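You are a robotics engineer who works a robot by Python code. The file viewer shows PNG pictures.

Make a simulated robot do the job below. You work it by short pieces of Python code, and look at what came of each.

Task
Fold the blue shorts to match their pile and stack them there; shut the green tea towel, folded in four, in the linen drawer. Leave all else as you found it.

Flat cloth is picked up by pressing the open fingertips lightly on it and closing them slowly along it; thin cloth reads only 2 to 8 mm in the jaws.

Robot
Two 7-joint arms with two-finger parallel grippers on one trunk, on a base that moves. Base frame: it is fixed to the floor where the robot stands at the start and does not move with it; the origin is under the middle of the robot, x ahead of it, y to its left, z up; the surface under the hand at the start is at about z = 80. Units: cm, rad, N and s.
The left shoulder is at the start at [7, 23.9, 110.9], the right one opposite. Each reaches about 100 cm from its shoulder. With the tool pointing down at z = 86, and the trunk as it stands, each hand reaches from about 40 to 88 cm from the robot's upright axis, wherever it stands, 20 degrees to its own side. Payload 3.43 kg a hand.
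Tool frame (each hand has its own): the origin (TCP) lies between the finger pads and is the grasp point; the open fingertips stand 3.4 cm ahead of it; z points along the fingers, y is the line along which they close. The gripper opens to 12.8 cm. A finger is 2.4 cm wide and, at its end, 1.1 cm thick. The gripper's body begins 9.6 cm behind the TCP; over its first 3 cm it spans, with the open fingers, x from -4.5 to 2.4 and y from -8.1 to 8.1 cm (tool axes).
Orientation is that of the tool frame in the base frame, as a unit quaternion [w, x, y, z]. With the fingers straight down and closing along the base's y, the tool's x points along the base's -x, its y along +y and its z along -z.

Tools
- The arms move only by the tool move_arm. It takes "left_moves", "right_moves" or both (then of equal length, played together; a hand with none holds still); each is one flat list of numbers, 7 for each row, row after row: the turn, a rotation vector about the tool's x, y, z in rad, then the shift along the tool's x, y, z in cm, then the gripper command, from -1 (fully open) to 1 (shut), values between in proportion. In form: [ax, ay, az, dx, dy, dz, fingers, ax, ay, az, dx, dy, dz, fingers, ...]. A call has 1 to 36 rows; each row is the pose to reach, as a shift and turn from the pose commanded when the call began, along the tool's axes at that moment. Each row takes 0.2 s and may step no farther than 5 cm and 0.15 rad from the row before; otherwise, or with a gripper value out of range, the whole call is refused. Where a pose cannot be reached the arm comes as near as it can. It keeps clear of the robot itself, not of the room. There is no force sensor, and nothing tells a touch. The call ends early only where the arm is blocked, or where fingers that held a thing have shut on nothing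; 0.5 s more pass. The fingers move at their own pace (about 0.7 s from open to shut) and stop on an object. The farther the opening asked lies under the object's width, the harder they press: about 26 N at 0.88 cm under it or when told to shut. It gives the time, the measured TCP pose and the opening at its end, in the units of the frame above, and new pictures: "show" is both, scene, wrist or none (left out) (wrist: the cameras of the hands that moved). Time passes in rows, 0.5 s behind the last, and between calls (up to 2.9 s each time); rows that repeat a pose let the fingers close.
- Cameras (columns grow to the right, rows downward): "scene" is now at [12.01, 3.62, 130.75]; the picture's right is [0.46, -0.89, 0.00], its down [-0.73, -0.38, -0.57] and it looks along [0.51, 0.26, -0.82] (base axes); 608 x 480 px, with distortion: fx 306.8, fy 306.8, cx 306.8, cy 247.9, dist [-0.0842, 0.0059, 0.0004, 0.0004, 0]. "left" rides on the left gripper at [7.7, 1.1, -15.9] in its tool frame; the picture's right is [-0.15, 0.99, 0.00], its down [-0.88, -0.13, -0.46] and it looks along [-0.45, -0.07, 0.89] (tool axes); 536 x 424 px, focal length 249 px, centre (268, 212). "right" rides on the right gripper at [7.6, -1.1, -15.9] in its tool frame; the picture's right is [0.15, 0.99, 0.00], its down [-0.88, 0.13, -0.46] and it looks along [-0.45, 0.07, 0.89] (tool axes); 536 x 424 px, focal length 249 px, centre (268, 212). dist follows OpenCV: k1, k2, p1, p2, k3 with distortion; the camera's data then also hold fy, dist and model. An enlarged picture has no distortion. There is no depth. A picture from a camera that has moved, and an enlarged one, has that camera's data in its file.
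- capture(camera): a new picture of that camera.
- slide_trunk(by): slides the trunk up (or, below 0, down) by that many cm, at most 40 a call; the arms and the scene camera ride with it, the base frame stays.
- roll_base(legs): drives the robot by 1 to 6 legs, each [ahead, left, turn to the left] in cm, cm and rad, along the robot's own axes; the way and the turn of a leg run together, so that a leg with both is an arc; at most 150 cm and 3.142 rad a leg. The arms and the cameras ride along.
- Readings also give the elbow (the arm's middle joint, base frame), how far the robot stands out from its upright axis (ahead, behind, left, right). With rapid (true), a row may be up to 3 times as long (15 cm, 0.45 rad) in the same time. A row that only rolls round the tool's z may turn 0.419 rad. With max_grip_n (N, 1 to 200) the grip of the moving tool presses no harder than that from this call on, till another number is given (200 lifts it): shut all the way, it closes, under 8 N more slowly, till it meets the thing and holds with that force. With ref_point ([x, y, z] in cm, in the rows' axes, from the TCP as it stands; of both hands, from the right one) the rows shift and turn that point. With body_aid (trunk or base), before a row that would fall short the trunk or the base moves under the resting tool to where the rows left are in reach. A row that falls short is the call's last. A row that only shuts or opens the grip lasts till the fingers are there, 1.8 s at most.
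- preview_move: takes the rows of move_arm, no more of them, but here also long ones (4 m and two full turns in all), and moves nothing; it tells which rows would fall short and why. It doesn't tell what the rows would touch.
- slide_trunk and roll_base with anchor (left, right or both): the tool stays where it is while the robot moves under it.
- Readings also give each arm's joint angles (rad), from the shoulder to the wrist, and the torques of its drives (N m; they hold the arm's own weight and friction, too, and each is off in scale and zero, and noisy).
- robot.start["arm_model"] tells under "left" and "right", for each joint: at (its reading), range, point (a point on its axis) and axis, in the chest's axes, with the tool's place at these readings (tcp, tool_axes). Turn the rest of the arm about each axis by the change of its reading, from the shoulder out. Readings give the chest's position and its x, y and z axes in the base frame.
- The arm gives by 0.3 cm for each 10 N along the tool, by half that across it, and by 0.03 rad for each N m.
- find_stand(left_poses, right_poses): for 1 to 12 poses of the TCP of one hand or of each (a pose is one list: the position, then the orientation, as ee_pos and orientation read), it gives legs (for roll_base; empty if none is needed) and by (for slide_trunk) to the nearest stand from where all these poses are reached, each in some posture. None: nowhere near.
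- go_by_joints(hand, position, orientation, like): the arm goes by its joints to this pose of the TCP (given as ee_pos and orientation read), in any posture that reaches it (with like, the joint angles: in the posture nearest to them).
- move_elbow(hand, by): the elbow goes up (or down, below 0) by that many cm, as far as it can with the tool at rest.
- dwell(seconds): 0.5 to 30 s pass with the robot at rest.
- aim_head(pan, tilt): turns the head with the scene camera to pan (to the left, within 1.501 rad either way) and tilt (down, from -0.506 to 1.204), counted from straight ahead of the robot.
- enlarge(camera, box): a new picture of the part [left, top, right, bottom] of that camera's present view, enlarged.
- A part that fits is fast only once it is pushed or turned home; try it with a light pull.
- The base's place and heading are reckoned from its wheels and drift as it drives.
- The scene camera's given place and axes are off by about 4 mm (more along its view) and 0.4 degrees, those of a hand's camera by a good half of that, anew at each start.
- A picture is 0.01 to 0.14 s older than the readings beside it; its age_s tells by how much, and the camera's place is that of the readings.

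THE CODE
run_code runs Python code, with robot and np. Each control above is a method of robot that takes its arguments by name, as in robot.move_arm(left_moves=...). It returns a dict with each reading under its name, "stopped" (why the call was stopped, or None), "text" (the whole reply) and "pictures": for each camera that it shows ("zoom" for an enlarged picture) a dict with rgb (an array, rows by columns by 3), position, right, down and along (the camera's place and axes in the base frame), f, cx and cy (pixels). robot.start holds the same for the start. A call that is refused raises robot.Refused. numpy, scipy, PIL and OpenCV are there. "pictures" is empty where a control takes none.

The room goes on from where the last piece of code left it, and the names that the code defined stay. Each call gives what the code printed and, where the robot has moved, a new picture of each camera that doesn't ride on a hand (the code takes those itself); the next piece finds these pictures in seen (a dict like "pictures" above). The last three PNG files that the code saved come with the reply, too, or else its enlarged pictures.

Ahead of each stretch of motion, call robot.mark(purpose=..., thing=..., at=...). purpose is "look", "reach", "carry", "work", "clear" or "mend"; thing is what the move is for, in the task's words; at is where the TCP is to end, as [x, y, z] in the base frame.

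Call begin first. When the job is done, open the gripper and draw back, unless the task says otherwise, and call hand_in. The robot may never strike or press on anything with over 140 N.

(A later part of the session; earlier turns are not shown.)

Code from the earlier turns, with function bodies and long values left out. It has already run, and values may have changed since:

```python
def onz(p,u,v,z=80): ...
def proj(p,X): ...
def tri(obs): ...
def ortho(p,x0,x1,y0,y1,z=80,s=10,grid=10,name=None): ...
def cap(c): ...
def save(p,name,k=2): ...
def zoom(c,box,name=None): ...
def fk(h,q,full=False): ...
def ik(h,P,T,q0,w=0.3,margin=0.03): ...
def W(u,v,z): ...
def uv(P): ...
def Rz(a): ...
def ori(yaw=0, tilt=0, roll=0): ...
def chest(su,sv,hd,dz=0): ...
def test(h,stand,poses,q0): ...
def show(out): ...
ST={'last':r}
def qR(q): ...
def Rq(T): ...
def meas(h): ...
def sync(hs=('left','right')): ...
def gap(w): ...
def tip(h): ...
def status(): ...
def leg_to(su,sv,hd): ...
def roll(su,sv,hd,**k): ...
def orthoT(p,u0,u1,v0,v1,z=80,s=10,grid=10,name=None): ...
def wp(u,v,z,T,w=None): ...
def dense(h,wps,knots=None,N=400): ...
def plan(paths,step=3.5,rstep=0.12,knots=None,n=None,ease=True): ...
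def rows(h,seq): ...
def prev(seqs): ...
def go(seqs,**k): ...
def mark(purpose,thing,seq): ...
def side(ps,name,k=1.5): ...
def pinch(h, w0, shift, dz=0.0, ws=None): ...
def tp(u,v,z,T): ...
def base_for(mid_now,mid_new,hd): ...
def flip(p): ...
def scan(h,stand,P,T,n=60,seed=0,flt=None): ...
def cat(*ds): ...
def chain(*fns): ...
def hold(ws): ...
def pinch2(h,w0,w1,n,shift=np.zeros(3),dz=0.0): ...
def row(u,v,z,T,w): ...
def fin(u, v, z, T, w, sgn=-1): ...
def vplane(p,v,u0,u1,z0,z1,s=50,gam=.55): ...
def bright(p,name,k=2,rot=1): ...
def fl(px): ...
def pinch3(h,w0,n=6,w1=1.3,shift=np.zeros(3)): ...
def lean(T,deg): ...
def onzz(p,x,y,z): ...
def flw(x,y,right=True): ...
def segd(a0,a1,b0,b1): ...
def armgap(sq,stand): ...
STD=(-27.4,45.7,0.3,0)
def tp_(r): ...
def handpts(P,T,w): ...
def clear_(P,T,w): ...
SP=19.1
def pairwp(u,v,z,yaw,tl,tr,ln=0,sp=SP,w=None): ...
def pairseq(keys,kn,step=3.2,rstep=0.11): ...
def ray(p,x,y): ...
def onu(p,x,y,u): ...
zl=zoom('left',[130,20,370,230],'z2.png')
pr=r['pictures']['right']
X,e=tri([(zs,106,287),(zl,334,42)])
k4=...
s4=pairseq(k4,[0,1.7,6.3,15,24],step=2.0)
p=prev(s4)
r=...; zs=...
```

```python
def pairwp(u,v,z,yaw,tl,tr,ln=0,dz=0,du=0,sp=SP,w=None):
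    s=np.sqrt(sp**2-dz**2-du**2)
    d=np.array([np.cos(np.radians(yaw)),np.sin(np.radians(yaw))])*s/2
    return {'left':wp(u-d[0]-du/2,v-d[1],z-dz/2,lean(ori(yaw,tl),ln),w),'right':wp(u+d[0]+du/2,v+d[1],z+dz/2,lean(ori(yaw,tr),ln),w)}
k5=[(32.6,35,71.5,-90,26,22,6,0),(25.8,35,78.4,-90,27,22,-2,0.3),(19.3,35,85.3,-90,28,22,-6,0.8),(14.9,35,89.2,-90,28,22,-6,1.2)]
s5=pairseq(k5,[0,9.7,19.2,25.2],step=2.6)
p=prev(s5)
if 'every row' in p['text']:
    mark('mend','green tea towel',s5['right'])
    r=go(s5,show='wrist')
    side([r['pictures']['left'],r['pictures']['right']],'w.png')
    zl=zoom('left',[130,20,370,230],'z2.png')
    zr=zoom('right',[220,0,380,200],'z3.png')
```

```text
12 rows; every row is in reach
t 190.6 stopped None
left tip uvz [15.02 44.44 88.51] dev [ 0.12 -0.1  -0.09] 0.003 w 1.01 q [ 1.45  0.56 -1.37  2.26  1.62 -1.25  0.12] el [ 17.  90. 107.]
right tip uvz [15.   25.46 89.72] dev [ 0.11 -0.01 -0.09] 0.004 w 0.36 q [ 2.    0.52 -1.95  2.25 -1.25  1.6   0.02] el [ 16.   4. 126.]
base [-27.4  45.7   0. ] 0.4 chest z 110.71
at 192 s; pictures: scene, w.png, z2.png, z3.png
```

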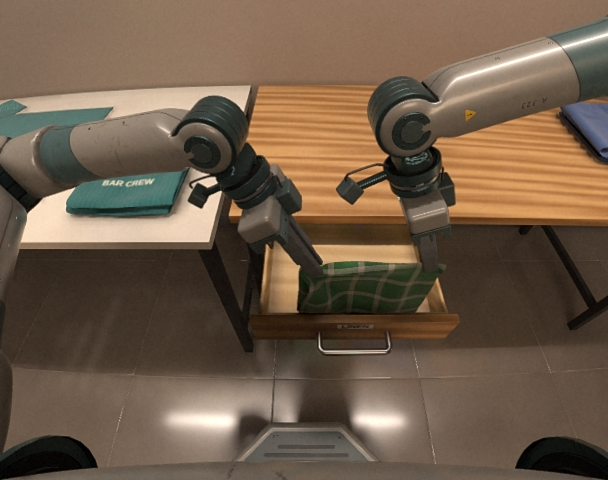

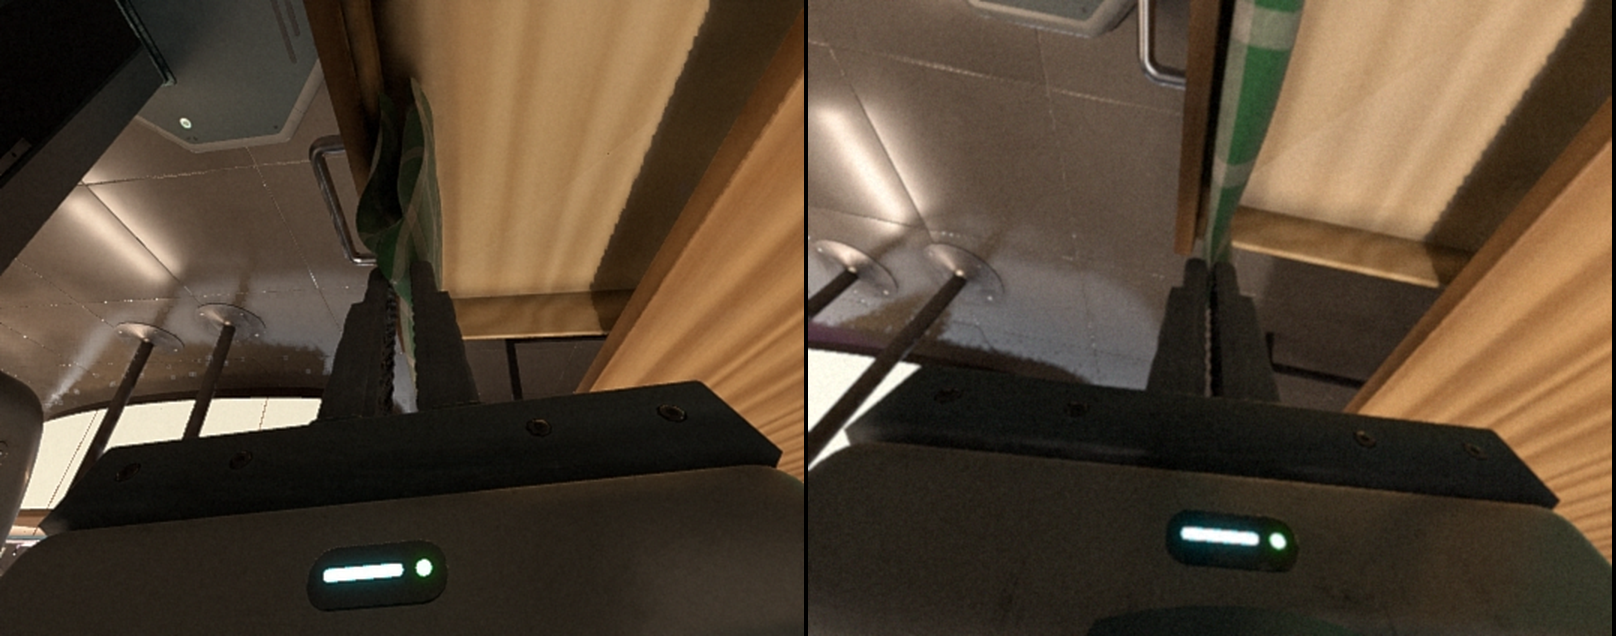

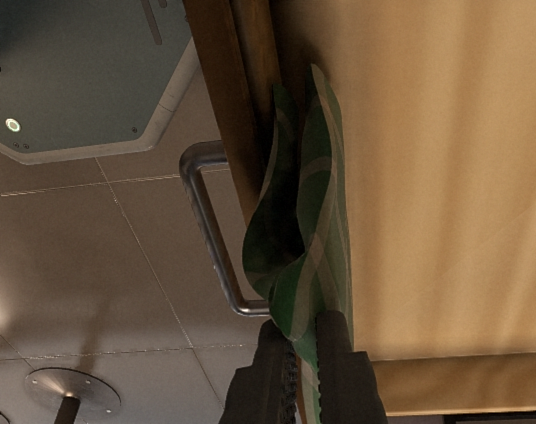

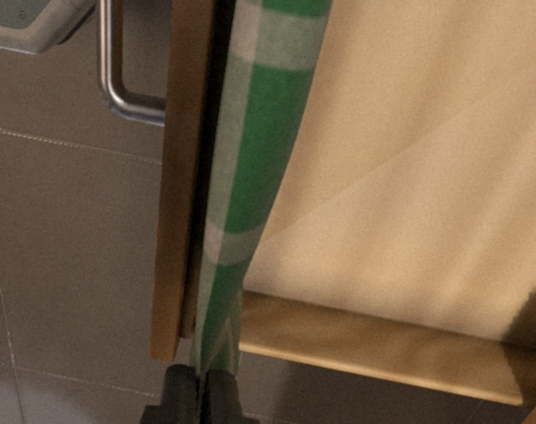

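```python
for xy in [(313,64),(340,108),(346,200),(351,280),(352,340)]: print(xy,onzz(zl,*xy,71.5),onzz(zl,*xy,80))
for xy in [(243,290),(242,330),(236,370),(280,190)]: print(xy,onzz(zr,*xy,71.5),onzz(zr,*xy,80))
k6=[(14.9,35,89.2,-90,28,22,-6,1.2),(16.3,35,87.5,-90,28,22,-7,1.1),(20.3,35,85.0,-90,28,22,-9,1.0),(26.5,35,78.6,-90,27,22,-6,0.6),(32.6,35,71.5,-90,26,22,6,0)]
s6=pairseq(k6,[0,2.2,6.9,15.8,25.2],step=2.0)
p=prev(s6)
for a,b in zip(s6['left'],s6['right']): print(tp_(a),tp_(b))
```

```text
(313, 64) [15.39 47.71 71.5 ] [16.01 51.23 80.  ]
(340, 108) [16.69 45.19 71.5 ] [16.95 49.41 80.  ]
(346, 200) [16.67 38.99 71.5 ] [16.93 44.95 80.  ]
(351, 280) [16.62 31.55 71.5 ] [16.9 39.6 80. ]
(352, 340) [16.32 24.03 71.5 ] [16.68 34.19 80.  ]
(243, 290) [16.08 19.49 71.5 ] [15.93 24.68 80.  ]
(242, 330) [16.65 16.17 71.5 ] [16.36 22.21 80.  ]
(236, 370) [16.92 12.28 71.5 ] [16.56 19.31 80.  ]
(280, 190) [16.95 26.61 71.5 ] [16.59 29.98 80.  ]
15 rows; every row is in reach
[15.3 44.5 88. ] [15.3 25.5 89.2]
[16.3 44.5 87. ] [16.3 25.5 88.1]
[17.8 44.5 86. ] [17.8 25.5 87. ]
[19.4 44.5 85.1] [19.4 25.5 86.1]
[20.9 44.5 84. ] [20.9 25.5 85. ]
[22.3 44.5 82.8] [22.3 25.5 83.7]
[23.6 44.5 81.5] [23.6 25.5 82.3]
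[24.8 44.5 80.1] [24.8 25.5 80.8]
[26.1 44.5 78.7] [26.1 25.5 79.4]
[27.4 44.5 77.4] [27.4 25.5 77.9]
[28.6 44.5 76. ] [28.6 25.5 76.4]
[29.9 44.5 74.6] [29.9 25.5 74.9]
[31.1 44.5 73.2] [31.1 25.5 73.4]
[32.1 44.5 72.1] [32.1 25.5 72.1]
[32.6 44.6 71.5] [32.6 25.5 71.5]
at 192 s; pictures: scene
```

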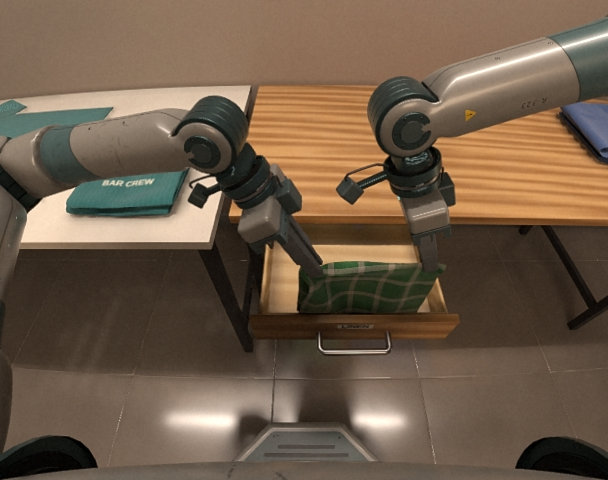

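```python
k6=[(14.9,35,89.2,-90,28,22,-6,1.2),(15.3,35,87.9,-90,28,22,-7,1.0),(19.1,35,86.3,-90,28,22,-9,1.2),(22.1,35,83.7,-90,28,22,-9,1.2),(26.8,35,78.4,-90,27,22,-5,0.6),(32.6,35,71.5,-90,26,22,6,0)]
s6=pairseq(k6,[0,1.4,5.5,9.5,16.6,25.6],step=1.9)
p=prev(s6)
print([list(tp_(b)[[0,2]]) for b in s6['right']])
if 'every row' in p['text']:
    mark('mend','green tea towel',s6['right'])
    r=go(s6,show='wrist')
    side([r['pictures']['left'],r['pictures']['right']],'w.png')
    zs=zoom('scene',[275,225,425,335],'z1.png')
    z1=zoom('scene',[330,265,420,325],'z2.png')
```

```text
16 rows; every row is in reach
[[np.float64(15.0), np.float64(89.1)], [np.float64(15.8), np.float64(88.0)], [np.float64(17.4), np.float64(87.5)], [np.float64(19.1), np.float64(86.9)], [np.float64(20.5), np.float64(85.9)], [np.float64(21.8), np.float64(84.6)], [np.float64(23.0), np.float64(83.3)], [np.float64(24.2), np.float64(81.9)], [np.float64(25.4), np.float64(80.5)], [np.float64(26.5), np.float64(79.0)], [np.float64(27.7), np.float64(77.6)], [np.float64(28.9), np.float64(76.2)], [np.float64(30.0), np.float64(74.7)], [np.float64(31.2), np.float64(73.3)], [np.float64(32.1), np.float64(72.1)], [np.float64(32.6), np.float64(71.5)]]
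t 196.0 stopped None
left tip uvz [32.67 44.49 71.48] dev [ 0.06 -0.05 -0.02] 0.004 w 1.01 q [ 1.24  0.49 -1.52  1.77  1.31 -1.06 -0.34] el [17. 88. 98.]
right tip uvz [32.64 25.41 71.47] dev [ 0.05 -0.04 -0.03] 0.005 w 0.36 q [ 1.68  0.41 -2.13  1.79 -1.76  1.4  -0.13] el [ 20.   8. 114.]
base [-27.4  45.7   0. ] 0.3 chest z 110.73
at 196 s; pictures: scene, w.png, z1.png, z2.png
```

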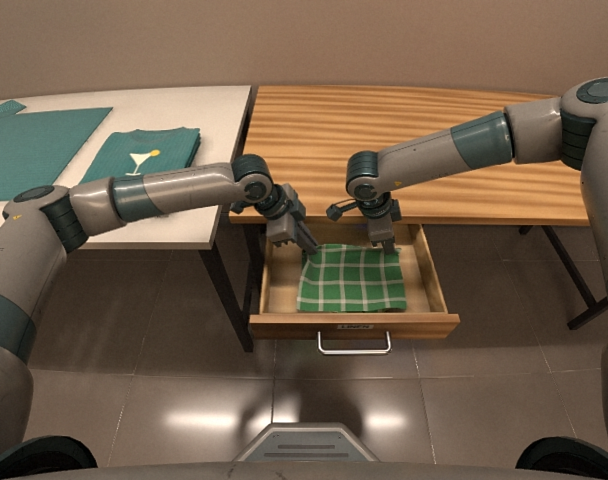

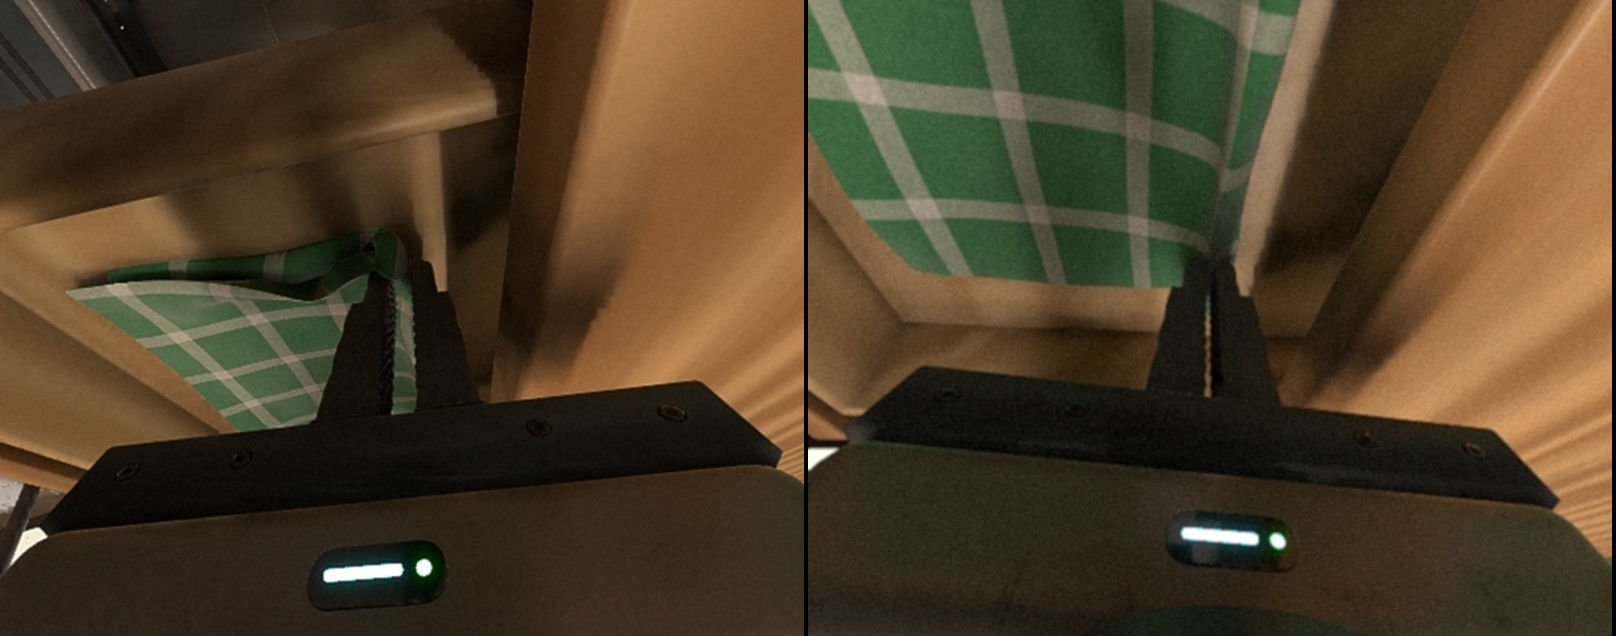

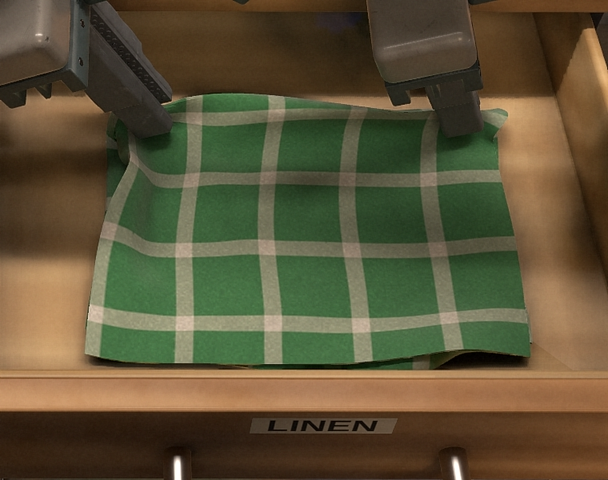

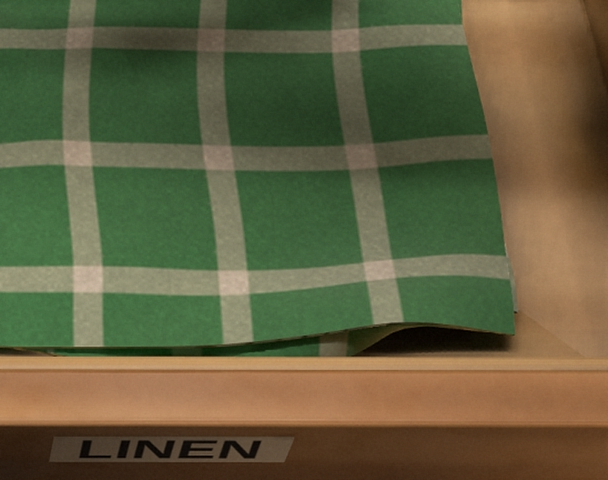

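```python
for ln,u,z in [(30,35.2,72),(35,35.8,72.1),(40,36.3,72.2),(45,37,72.2),(50,37.8,72.3)]:
    d=pairwp(u,35.3,z,-90,22,20,ln)
    for h,w in(('left',1.0),('right',.4)):
        c=clear_(d[h][0],d[h][1],w);pts=handpts(d[h][0],d[h][1],w)
        print(ln,u,z,h,c,'body low',pts[216:,2].min().round(1))
# table lower edge from wrist pictures
pl=r['pictures']['left'];pr=r['pictures']['right']
zr=zoom('right',[330,0,536,280],'z3.png')
zl=zoom('left',[300,0,480,280],'z2.png')
```

```text
30 35.2 72 left {'panel': 9.4, 'front': 8.9, 'wallL': 3.2, 'wallR': 25.0, 'table': 0.8, 'white': 7.3, 'floor': 1.3} body low 77.6
30 35.2 72 right {'panel': 9.4, 'front': 8.9, 'wallL': 15.1, 'wallR': 5.9, 'table': 1.1, 'white': 26.0, 'floor': 1.5} body low 77.8
35 35.8 72.1 left {'panel': 8.5, 'front': 8.1, 'wallL': 2.8, 'wallR': 25.0, 'table': 0.6, 'white': 7.2, 'floor': 1.3} body low 76.6
35 35.8 72.1 right {'panel': 8.5, 'front': 8.1, 'wallL': 14.9, 'wallR': 5.9, 'table': 0.9, 'white': 25.9, 'floor': 1.5} body low 76.8
40 36.3 72.2 left {'panel': 7.8, 'front': 7.2, 'wallL': 2.3, 'wallR': 25.0, 'table': 0.5, 'white': 7.1, 'floor': 1.3} body low 75.5
40 36.3 72.2 right {'panel': 7.8, 'front': 7.2, 'wallL': 14.6, 'wallR': 5.9, 'table': 0.8, 'white': 25.8, 'floor': 1.5} body low 75.7
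45 37 72.2 left {'panel': 7.6, 'front': 6.6, 'wallL': 1.7, 'wallR': 25.0, 'table': 0.3, 'white': 6.8, 'floor': 1.3} body low 74.4
45 37 72.2 right {'panel': 7.5, 'front': 6.6, 'wallL': 14.0, 'wallR': 5.9, 'table': 0.6, 'white': 25.7, 'floor': 1.5} body low 74.5
50 37.8 72.3 left {'panel': 7.8, 'front': 6.7, 'wallL': 1.6, 'wallR': 25.0, 'table': 0.1, 'white': 6.5, 'floor': 1.3} body low 73.3
50 37.8 72.3 right {'panel': 7.8, 'front': 6.6, 'wallL': 13.6, 'wallR': 5.9, 'table': 0.4, 'white': 25.6, 'floor': 1.5} body low 73.4
at 196 s; pictures: z3.png, z2.png
```

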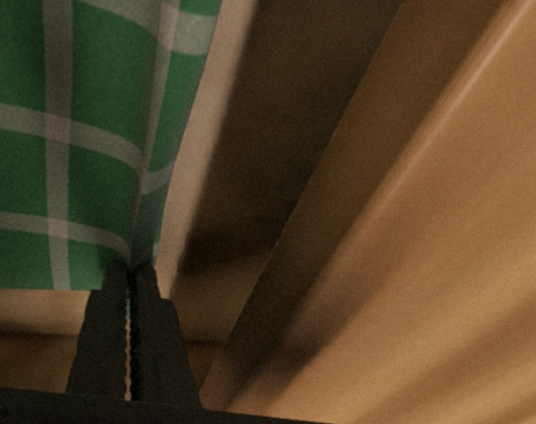

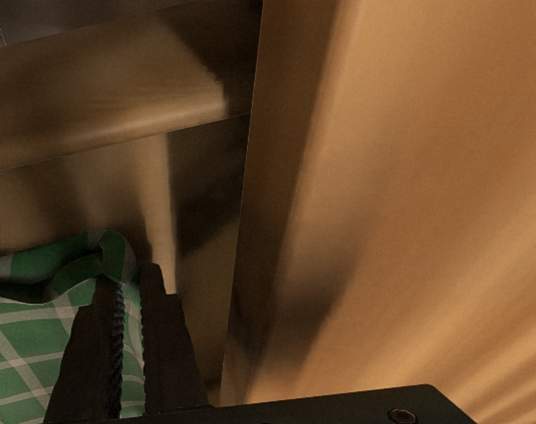

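```python
for xy in [(404,0),(300,190),(205,385)]: print('R low',onzz(zr,*xy,77))
for xy in [(263,0),(243,200),(222,390)]: print('L low',onzz(zl,*xy,77))
for xy in [(515,10),(385,195)]: print('R top',onzz(zr,*xy,80))
k7=[(32.6,35,71.5,-90,26,22,6,0),(34.0,35.2,71.8,-90,24,21,20,0),(35.7,35.4,72.1,-90,22,20,35,0)]
s7=pairseq(k7,[0,1,2],step=2.0,rstep=0.11)
p=prev(s7);print(armgap(s7,STD))
for h,w in(('left',1.0),('right',.4)): print([clear_(x[0],x[1],w)['table'] for x in s7[h]])
for h in s7:
    o=test(h,STD,[x[:2] for x in s7[h]],ST['last'][h+'_joint angles']);print(h,o[-1][0].round(2),o[-1][3].round(0))
```

```text
R low [36.03 39.   77.  ]
R low [35.94 34.88 77.  ]
R low [36.28 24.41 77.  ]
L low [36.06 57.47 77.  ]
L low [36.17 53.05 77.  ]
L low [36.34 40.99 77.  ]
R top [35.73 39.35 80.  ]
R top [35.77 36.53 80.  ]
7 rows; every row is in reach
[2.5, 2.4, 2.4, 2.3, 2.3, 2.3, 2.2]
[1.4, 1.4, 1.2, 1.1, 0.9, 0.7, 0.7]
[1.7, 1.7, 1.6, 1.4, 1.2, 1.0, 0.9]
left [ 1.14  0.52 -1.55  1.97  0.58 -1.09 -0.09] [14. 88. 95.]
right [ 1.64  0.41 -2.21  2.   -2.33  1.47  0.37] [ 20.   7. 112.]
at 196 s; pictures: scene
```

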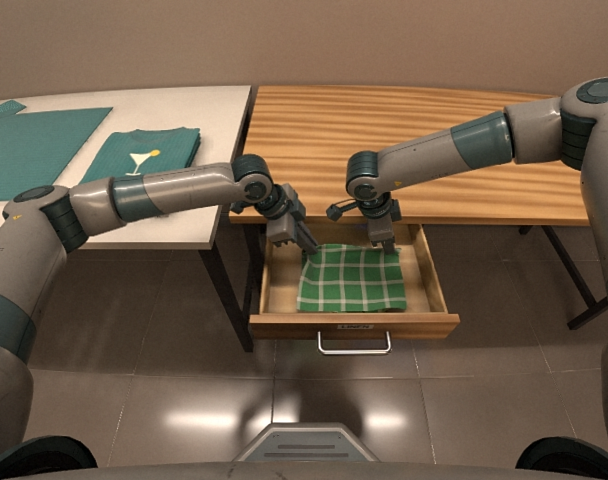

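```python
k7=[(32.6,35,71.5,-90,26,22,6,0),(34.1,35.2,71.8,-90,24,21,20,0),(35.9,35.4,72.1,-90,22,20,35,0)]
s7=pairseq(k7,[0,1,2],step=2.0,rstep=0.11)
mark('mend','green tea towel',s7['right'])
r=go(s7,show='wrist')
side([r['pictures']['left'],r['pictures']['right']],'w.png')
zs=zoom('scene',[275,225,425,335],'z1.png')
z1=zoom('scene',[330,265,420,325],'z2.png')
```

```text
t 198.6 stopped None
left tip uvz [36.06 44.92 72.01] dev [ 0.16 -0.03 -0.09] 0.004 w 1.04 q [ 1.16  0.51 -1.57  1.99  0.57 -1.11 -0.06] el [15. 88. 95.]
right tip uvz [35.93 25.87 72.07] dev [ 0.03  0.02 -0.04] 0.003 w 0.36 q [ 1.66  0.42 -2.23  2.03 -2.33  1.47  0.39] el [ 20.   7. 112.]
base [-27.4  45.7   0. ] 0.3 chest z 110.65
at 199 s; pictures: scene, w.png, z1.png, z2.png
```

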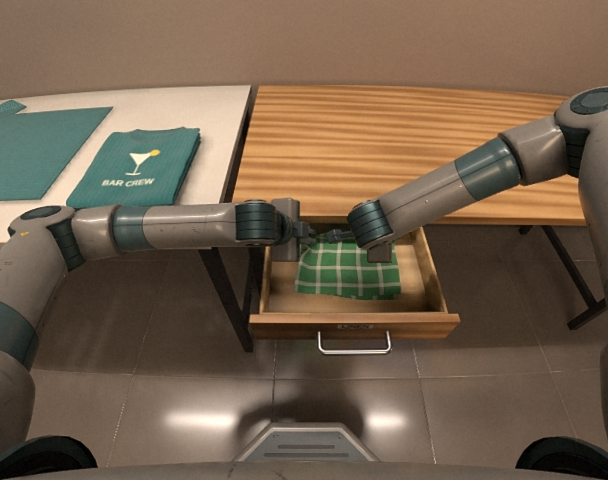

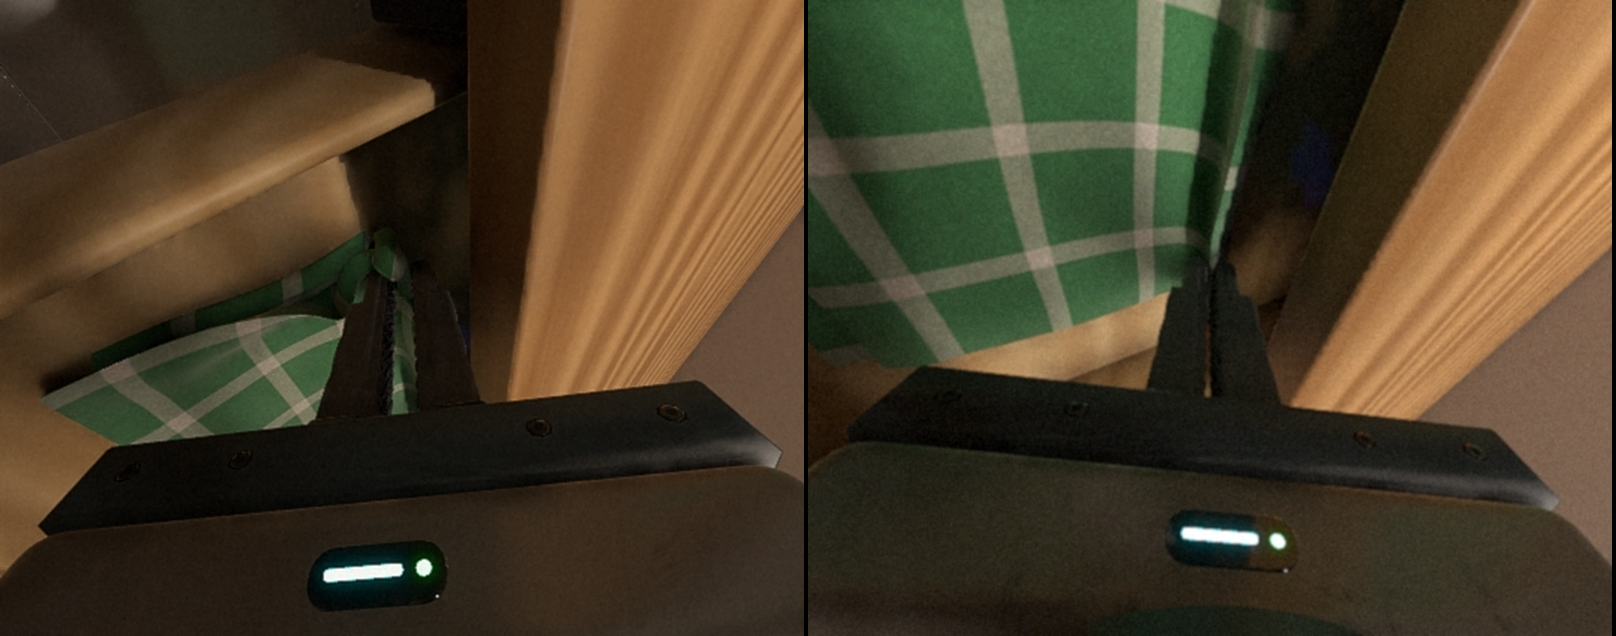

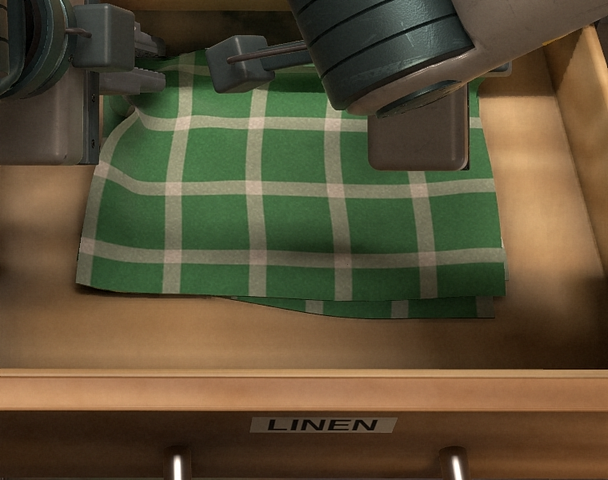

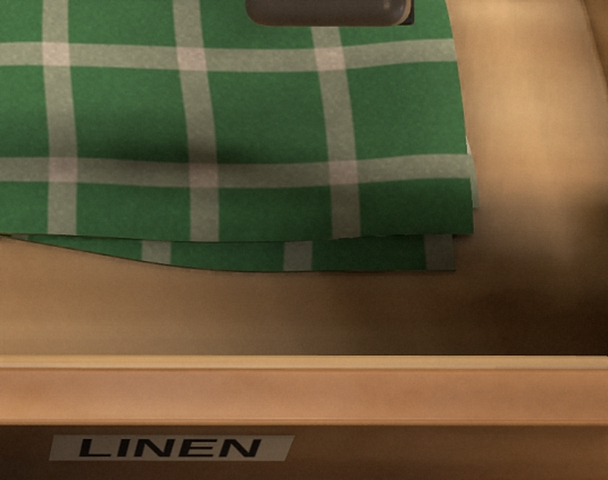

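```python
def O(tl,ln,yaw=-90): return lean(ori(yaw,tl),ln)
a,b=chain(lambda:hold({'left':1.9,'right':1.8}),
 lambda:plan({'left':[wp(35.0,45.0,72.9,O(22,32),2.6),wp(32.8,45.2,75.6,O(22,22),2.9),wp(29.5,47,80.5,O(21,13),3.4),wp(25,54,87,O(20,6,-80),5)],
       'right':[wp(35.0,25.9,72.9,O(20,32),2.6),wp(32.8,26,75.6,O(19,22),2.9),wp(29,27,80,O(16,13),3.2),wp(21,30,83,O(9,6),3.2)]},knots=[0,2,6,12,21],step=2.8))
s8=cat(a,b);p=prev(s8);print(armgap(s8,STD))
for h in s8:
    for x in s8[h]:
        c=clear_(x[0],x[1],(1-x[2])*6.4);print(h,tp_(x),round((1-x[2])*6.4,1),{k:c[k] for k in('table','wallL','floor','white','panel')})
```

```text
11 rows; every row is in reach
[2.2, 2.2, 2.4, 2.7, 3.3, 4.0, 5.0, 6.3, 7.8, 9.1, 9.8]
left [35.9 45.  72.1] 1.9 {'table': 0.1, 'wallL': 2.7, 'floor': 1.1, 'white': 7.1, 'panel': 8.6}
left [35.1 45.  72.8] 2.5 {'table': 0.0, 'wallL': 3.2, 'floor': 1.6, 'white': 7.3, 'panel': 9.0}
left [34.  45.1 74. ] 2.7 {'table': 0.3, 'wallL': 4.9, 'floor': 3.0, 'white': 8.0, 'panel': 10.0}
left [32.5 45.2 76. ] 2.9 {'table': 0.9, 'wallL': 7.0, 'floor': 5.1, 'white': 9.6, 'panel': 10.9}
left [31.1 45.9 78.1] 3.2 {'table': 2.0, 'wallL': 7.5, 'floor': 7.4, 'white': 11.4, 'panel': 12.2}
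left [29.7 46.8 80.2] 3.4 {'table': 3.3, 'wallL': 7.4, 'floor': 9.6, 'white': 13.3, 'panel': 14.0}
left [28.4 48.1 82.1] 3.8 {'table': 5.0, 'wallL': 7.6, 'floor': 11.6, 'white': 15.2, 'panel': 14.0}
left [27.2 49.7 83.8] 4.2 {'table': 6.7, 'wallL': 8.0, 'floor': 13.3, 'white': 16.7, 'panel': 13.3}
left [26.2 51.6 85.3] 4.6 {'table': 8.4, 'wallL': 8.8, 'floor': 15.0, 'white': 15.4, 'panel': 12.9}
left [25.4 53.2 86.5] 4.9 {'table': 9.6, 'wallL': 9.7, 'floor': 16.1, 'white': 14.2, 'panel': 12.9}
left [25. 54. 87.] 5.0 {'table': 10.2, 'wallL': 10.2, 'floor': 16.7, 'white': 13.7, 'panel': 13.0}
right [35.9 25.9 72.1] 1.8 {'table': 0.1, 'wallL': 14.8, 'floor': 1.1, 'white': 25.8, 'panel': 8.6}
right [35.1 25.9 72.8] 2.5 {'table': 0.0, 'wallL': 15.2, 'floor': 1.7, 'white': 26.0, 'panel': 9.0}
right [34.  25.9 74. ] 2.7 {'table': 0.4, 'wallL': 16.2, 'floor': 3.1, 'white': 26.6, 'panel': 10.0}
right [32.5 26.  75.9] 2.9 {'table': 0.9, 'wallL': 18.0, 'floor': 5.1, 'white': 27.8, 'panel': 10.9}
right [31.  26.4 78. ] 3.1 {'table': 2.2, 'wallL': 19.9, 'floor': 7.4, 'white': 28.7, 'panel': 12.3}
right [29.3 26.9 79.8] 3.2 {'table': 3.8, 'wallL': 21.6, 'floor': 9.3, 'white': 29.5, 'panel': 13.9}
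right [27.4 27.5 81. ] 3.2 {'table': 5.8, 'wallL': 22.9, 'floor': 10.6, 'white': 30.4, 'panel': 13.0}
right [25.4 28.2 81.9] 3.2 {'table': 7.9, 'wallL': 24.0, 'floor': 11.7, 'white': 31.1, 'panel': 11.5}
right [23.4 29.  82.6] 3.2 {'table': 10.0, 'wallL': 24.8, 'floor': 12.5, 'white': 31.5, 'panel': 10.0}
right [21.8 29.7 82.9] 3.2 {'table': 11.7, 'wallL': 24.7, 'floor': 12.9, 'white': 31.7, 'panel': 8.8}
right [21. 30. 83.] 3.2 {'table': 12.5, 'wallL': 24.4, 'floor': 13.0, 'white': 31.8, 'panel': 8.3}
at 199 s; pictures: scene
```

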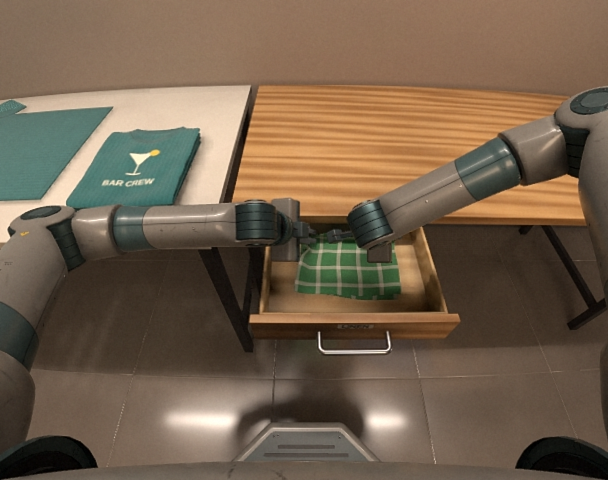

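```python
a,b=chain(lambda:{'left':[row(35.55,44.95,72.15,O(22,35),1.8)],'right':[row(35.6,25.85,72.15,O(20,35),1.6)]},
 lambda:plan({'left':[wp(34.5,45.0,72.9,O(22,32),2.6),wp(32.3,45.2,75.6,O(22,22),2.9),wp(29.3,47,80.5,O(21,13),3.4),wp(25,54,87,O(20,6,-80),5)],
       'right':[wp(34.5,25.9,72.9,O(20,32),2.6),wp(32.3,26,75.6,O(19,22),2.9),wp(28.8,27,80,O(16,13),3.2),wp(21,30,83,O(9,6),3.2)]},knots=[0,2,6,12,21],step=2.6))
s8=cat(a,b);p=prev(s8)
print([[clear_(x[0],x[1],(1-x[2])*6.4)['table'] for x in s8[h]] for h in s8])
if 'every row' in p['text']:
    mark('clear','green tea towel',s8['right'])
    r=go(s8,show='wrist')
    side([r['pictures']['left'],r['pictures']['right']],'w.png')
    zs=zoom('scene',[275,215,425,325],'z1.png')
```

```text
11 rows; every row is in reach
[[0.3, 0.4, 0.9, 1.3, 2.4, 3.6, 5.2, 6.8, 8.4, 9.6, 10.2], [0.4, 0.3, 0.9, 1.4, 2.7, 4.1, 6.0, 8.1, 10.1, 11.7, 12.5]]
t 201.9 stopped None
left tip uvz [25.13 54.   86.89] dev [ 0.13 -0.   -0.11] 0.007 w 5.04 q [ 1.46  0.72 -1.38  2.2   1.44 -1.36  0.05] el [ 14.  96. 107.]
right tip uvz [21.1  29.95 82.94] dev [ 0.1  -0.06 -0.06] 0.006 w 3.06 q [ 1.89  0.55 -1.99  2.25 -1.61  1.37  0.11] el [ 17.   2. 121.]
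base [-27.4  45.7   0. ] 0.4 chest z 110.67
at 202 s; pictures: scene, w.png, z1.png
```

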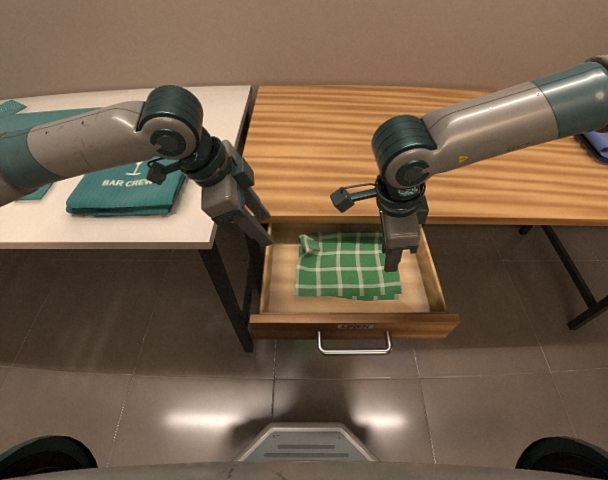

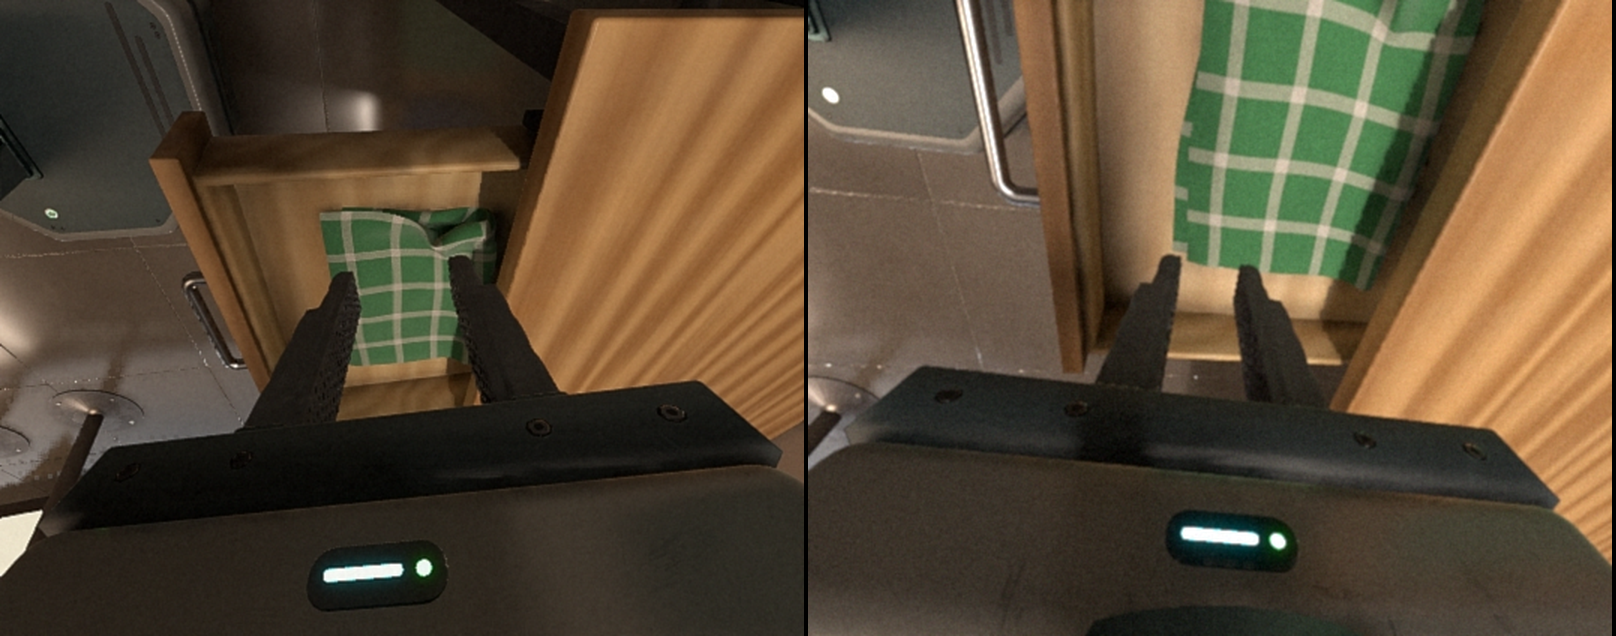

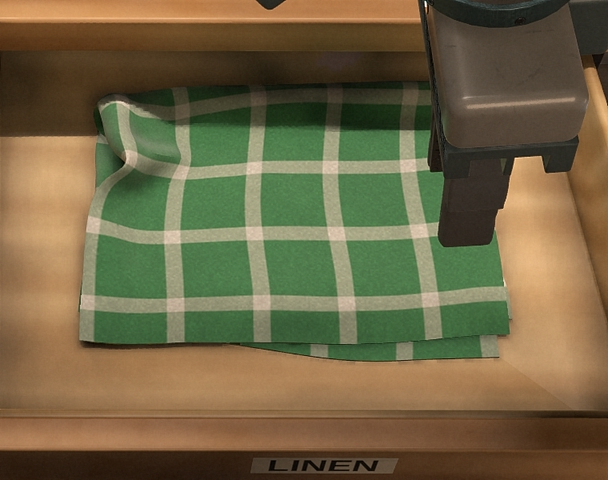

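```python
zs=zoom('scene',[285,222,345,272],'z1.png')
zl=zoom('left',[250,120,350,200],'z2.png')
zs2=zoom('scene',[275,215,425,325])
for n,xy in [('near-left',(79,341)),('near-right top',(509,334)),('near-right low',(499,357)),('far mid',(330,83)),('far-left',(96,108))]: print(n,onzz(zs2,*xy,70.3),onzz(zs2,*xy,71.3))
pr=r['pictures']['right'];print('far-right',onzz(pr,(1372-808)/1.5,290/1.5,70.8))
```

```text
near-left [20.11 49.02 70.3 ] [19.54 48.97 71.3 ]
near-right top [20.74 24.79 70.3 ] [20.17 25.14 71.3 ]
near-right low [19.28 25.62 70.3 ] [18.73 25.96 71.3 ]
far mid [39.51 33.11 70.3 ] [38.63 33.32 71.3 ]
far-left [37.23 48.47 70.3 ] [36.39 48.43 71.3 ]
far-right [39.37 23.45 70.8 ]
at 202 s; pictures: z1.png, z2.png
```

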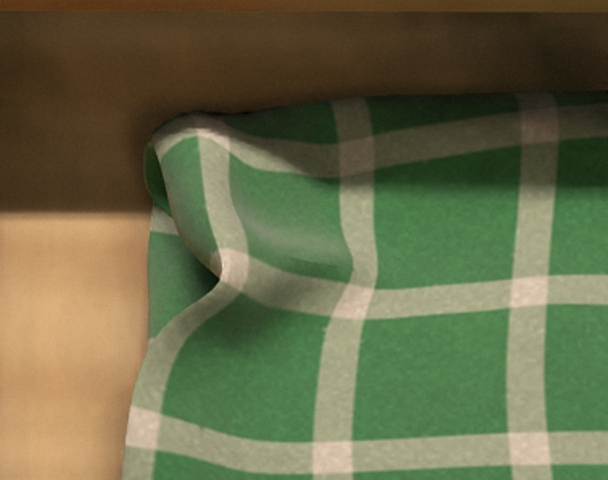

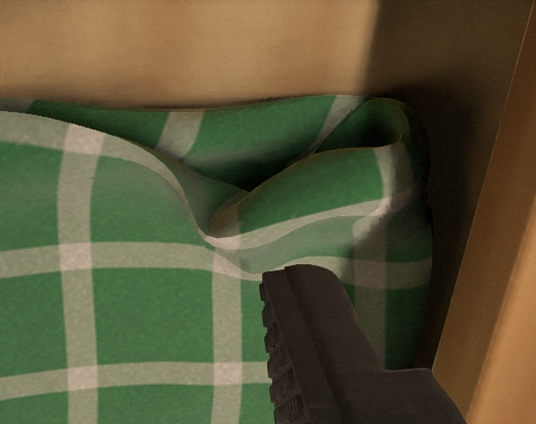

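```python
for n,a,b in [('kink',(228,265),(213,242)),('corner stripe cross',(207,136),(398,200)),('edge stripe',(140,427),(80,135)),('stripe2 cross',(350,305),(228,262)),('crest stripe2',(355,157),(370,272))]:
    X,e=tri([(zs,*a),(zl,*b)]);print(n,uv(X).round(1),e)
```

```text
kink [30.7 46.3 73.6] [0.04, 0.04]
corner stripe cross [36.  46.8 72.7] [0.27, 0.27]
edge stripe [27.3 48.4 71.4] [0.02, 0.02]
stripe2 cross [32.1 43.1 70.3] [0.15, 0.15]
crest stripe2 [36.5 42.9 71.1] [0.15, 0.15]
at 202 s; pictures: none, as the robot has not moved
```

```python
TH=lean(ori(-89.7,0),2)
a,b=chain(lambda:plan({'left':[wp(30,47.5,79.5,O(18,8),3),wp(31.8,45.8,75,O(18,8),3),wp(32,47.1,71.5,O(18,8),3)],
                       'right':[wp(12.5,34.5,82.5,O(4,3),3.2),wp(8.6,36.2,81,TH,3.2),wp(6.9,36.7,78,TH,3.2)]},knots=[0,11,16,21],step=2.2),
          lambda:plan({'left':[wp(31,48,76,O(18,8),3),wp(25,55,87,O(20,6,-80),5)],
                       'right':[wp(6.7,36.7,75,TH,3.2),wp(6.7,36.7,69.6,TH,3.2)]},knots=[0,6,18],step=2.8))
s9=cat(a,{h:[a[h][-1]] for h in a},b);p=prev(s9);print(armgap(s9,STD))
for h in s9:
    for x in s9[h]:
        c=clear_(x[0],x[1],(1-x[2])*6.4);print(h,tp_(x),round((1-x[2])*6.4,1),{k:c[k] for k in('table','wallL','floor','white','panel')})
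```

```text
21 rows; right hand would fall short: row 9, 10, 11, 12, 13, 14 (row 9: joint 4 at its end (1 is at the shoulder); short by 0.6 cm and 0.0 rad; another posture of the arm reaches the last pose; with body_aid the robot looks for a place from which the rows are in reach)
[9.3, 8.3, 7.2, 7.0, 7.8, 9.4, 10.2, 10.8, 11.8, 12.7, 13.1, 13.1, 12.5, 11.7, 11.6, 11.5, 11.3, 11.7, 12.6, 13.7, 14.3]
left [25.4 53.4 86.6] 4.9 {'table': 9.6, 'wallL': 9.8, 'floor': 16.3, 'white': 14.0, 'panel': 13.0}
left [26.2 52.2 85.6] 4.6 {'table': 8.4, 'wallL': 9.0, 'floor': 15.3, 'white': 14.8, 'panel': 13.2}
left [27.2 50.9 84.3] 4.2 {'table': 6.9, 'wallL': 8.1, 'floor': 14.0, 'white': 15.7, 'panel': 13.5}
left [28.2 49.6 82.8] 3.8 {'table': 5.5, 'wallL': 7.3, 'floor': 12.5, 'white': 16.4, 'panel': 14.0}
left [29.1 48.5 81.2] 3.4 {'table': 4.1, 'wallL': 6.8, 'floor': 11.0, 'white': 15.0, 'panel': 14.6}
left [30.  47.5 79.5] 3.0 {'table': 3.2, 'wallL': 6.7, 'floor': 9.3, 'white': 13.7, 'panel': 15.1}
left [30.9 46.6 77.8] 3.0 {'table': 2.3, 'wallL': 6.9, 'floor': 7.5, 'white': 12.5, 'panel': 14.3}
left [31.6 45.9 75.9] 3.0 {'table': 1.4, 'wallL': 7.0, 'floor': 5.7, 'white': 11.3, 'panel': 13.5}
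left [31.9 45.9 73.8] 3.0 {'table': 1.1, 'wallL': 6.3, 'floor': 3.5, 'white': 9.7, 'panel': 12.4}
left [32.  46.6 72.2] 3.0 {'table': 1.2, 'wallL': 5.2, 'floor': 2.0, 'white': 8.2, 'panel': 11.6}
left [32.  47.1 71.5] 3.0 {'table': 1.2, 'wallL': 4.5, 'floor': 1.3, 'white': 7.3, 'panel': 11.3}
left [32.  47.1 71.5] 3.0 {'table': 1.2, 'wallL': 4.5, 'floor': 1.3, 'white': 7.3, 'panel': 11.3}
left [31.9 47.2 72.5] 3.0 {'table': 1.3, 'wallL': 4.7, 'floor': 2.3, 'white': 8.0, 'panel': 11.7}
left [31.4 47.6 74.5] 3.0 {'table': 1.6, 'wallL': 4.9, 'floor': 4.3, 'white': 9.2, 'panel': 12.4}
left [30.7 48.3 76.9] 3.2 {'table': 2.3, 'wallL': 5.1, 'floor': 6.7, 'white': 10.9, 'panel': 13.5}
left [29.8 49.3 79.1] 3.6 {'table': 3.1, 'wallL': 5.0, 'floor': 8.9, 'white': 12.6, 'panel': 14.4}
left [28.7 50.5 81.1] 4.0 {'table': 4.2, 'wallL': 5.5, 'floor': 10.9, 'white': 14.5, 'panel': 13.9}
left [27.6 51.8 83.1] 4.3 {'table': 5.9, 'wallL': 6.6, 'floor': 12.8, 'white': 14.4, 'panel': 13.3}
left [26.4 53.3 84.9] 4.6 {'table': 7.8, 'wallL': 8.1, 'floor': 14.6, 'white': 13.5, 'panel': 12.9}
left [25.5 54.4 86.3] 4.9 {'table': 9.4, 'wallL': 9.5, 'floor': 16.0, 'white': 13.0, 'panel': 12.9}
left [25. 55. 87.] 5.0 {'table': 10.2, 'wallL': 10.2, 'floor': 16.7, 'white': 12.8, 'panel': 13.0}
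right [20.4 30.4 83. ] 3.2 {'table': 13.1, 'wallL': 24.1, 'floor': 13.0, 'white': 31.8, 'panel': 7.8}
right [19.1 31.1 83. ] 3.2 {'table': 14.3, 'wallL': 23.4, 'floor': 13.1, 'white': 31.7, 'panel': 7.0}
right [17.5 32.  82.9] 3.2 {'table': 15.9, 'wallL': 22.5, 'floor': 13.0, 'white': 31.6, 'panel': 6.1}
right [15.9 32.8 82.8] 3.2 {'table': 17.5, 'wallL': 21.7, 'floor': 13.0, 'white': 31.7, 'panel': 5.5}
right [14.2 33.7 82.7] 3.2 {'table': 19.1, 'wallL': 20.8, 'floor': 13.0, 'white': 31.8, 'panel': 5.3}
right [12.5 34.5 82.5] 3.2 {'table': 20.7, 'wallL': 20.1, 'floor': 13.0, 'white': 32.0, 'panel': 5.2}
right [10.8 35.3 82.1] 3.2 {'table': 22.4, 'wallL': 19.2, 'floor': 12.7, 'white': 32.4, 'panel': 5.0}
right [ 9.2 36.  81.4] 3.2 {'table': 23.9, 'wallL': 18.4, 'floor': 12.1, 'white': 32.7, 'panel': 4.4}
right [ 7.9 36.4 80.2] 3.2 {'table': 24.4, 'wallL': 17.6, 'floor': 11.1, 'white': 32.6, 'panel': 3.2}
right [ 7.1 36.7 78.8] 3.2 {'table': 24.3, 'wallL': 17.2, 'floor': 9.9, 'white': 32.1, 'panel': 2.0}
right [ 6.9 36.7 78. ] 3.2 {'table': 24.0, 'wallL': 17.1, 'floor': 9.2, 'white': 31.8, 'panel': 1.4}
right [ 6.9 36.7 78. ] 3.2 {'table': 24.0, 'wallL': 17.1, 'floor': 9.2, 'white': 31.8, 'panel': 1.4}
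right [ 6.8 36.7 77.3] 3.2 {'table': 23.8, 'wallL': 17.0, 'floor': 8.6, 'white': 31.5, 'panel': 1.1}
right [ 6.7 36.7 75.9] 3.2 {'table': 23.3, 'wallL': 17.0, 'floor': 7.4, 'white': 31.0, 'panel': 1.2}
right [ 6.7 36.7 74.5] 3.2 {'table': 22.8, 'wallL': 17.0, 'floor': 6.2, 'white': 30.4, 'panel': 1.2}
right [ 6.7 36.7 73.3] 3.2 {'table': 22.4, 'wallL': 16.9, 'floor': 5.3, 'white': 30.0, 'panel': 0.7}
right [ 6.7 36.7 72.2] 3.2 {'table': 22.1, 'wallL': 16.3, 'floor': 4.6, 'white': 29.6, 'panel': 0.7}
right [ 6.7 36.7 71.3] 3.2 {'table': 21.9, 'wallL': 15.5, 'floor': 4.1, 'white': 29.3, 'panel': 0.7}
right [ 6.7 36.7 70.5] 3.2 {'table': 21.8, 'wallL': 14.9, 'floor': 3.8, 'white': 29.1, 'panel': 0.7}
right [ 6.7 36.7 69.9] 3.2 {'table': 21.7, 'wallL': 14.4, 'floor': 3.6, 'white': 28.9, 'panel': 0.7}
right [ 6.7 36.7 69.6] 3.2 {'table': 21.6, 'wallL': 14.2, 'floor': 3.6, 'white': 28.9, 'panel': 0.7}
at 202 s; pictures: scene
```

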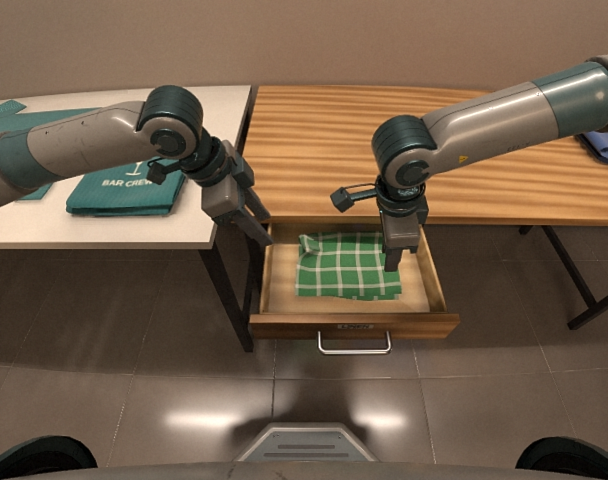

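```python
TH=lean(ori(-89.7,10),1)
a,b=chain(lambda:plan({'left':[wp(30,47.5,79.5,O(18,8),3),wp(31.8,45.8,75,O(18,8),3),wp(32,47.1,71.5,O(18,8),3)]},knots=[0,11,16,21],step=2.5),
          lambda:plan({'left':[wp(31,48,76,O(18,8),3),wp(25,55,87,O(20,6,-80),5)]},knots=[0,6,18],step=3.2))
L=a['left']+[a['left'][-1]]+b['left']
Rr=plan({'right':[wp(12,34.5,82,O(11,2),3.2),wp(7.4,36.5,78.8,O(12,1),3.2),wp(6.65,36.7,75,O(11,1),3.2),wp(6.65,36.7,69.7,TH,3.2)]},n=len(L))['right']
s9={'left':L,'right':Rr};p=prev(s9);print(armgap(s9,STD))
print([(list(map(float,tp_(x))),clear_(x[0],x[1],3.2)['panel']) for x in Rr])
```

```text
19 rows; every row is in reach
[9.1, 7.9, 6.5, 6.0, 6.5, 7.8, 8.9, 9.8, 11.0, 11.6, 11.3, 10.3, 9.4, 9.2, 9.4, 9.5, 10.5, 11.0, 11.4]
[([20.5, 30.3, 83.0], 7.9), ([19.4, 30.8, 83.0], 7.2), ([18.1, 31.5, 82.9], 6.3), ([16.8, 32.2, 82.8], 5.7), ([15.5, 32.8, 82.6], 5.2), ([14.2, 33.5, 82.4], 5.0), ([12.9, 34.1, 82.2], 4.8), ([11.6, 34.7, 81.9], 4.5), ([10.3, 35.3, 81.4], 4.1), ([9.2, 35.8, 80.7], 3.4), ([8.1, 36.2, 79.8], 2.5), ([7.3, 36.5, 78.6], 1.4), ([6.9, 36.6, 77.2], 1.0), ([6.7, 36.7, 75.8], 1.2), ([6.6, 36.7, 74.4], 0.9), ([6.6, 36.7, 72.9], 0.7), ([6.6, 36.7, 71.4], 0.6), ([6.6, 36.7, 70.3], 0.6), ([6.6, 36.7, 69.7], 0.6)]
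at 202 s; pictures: scene
```

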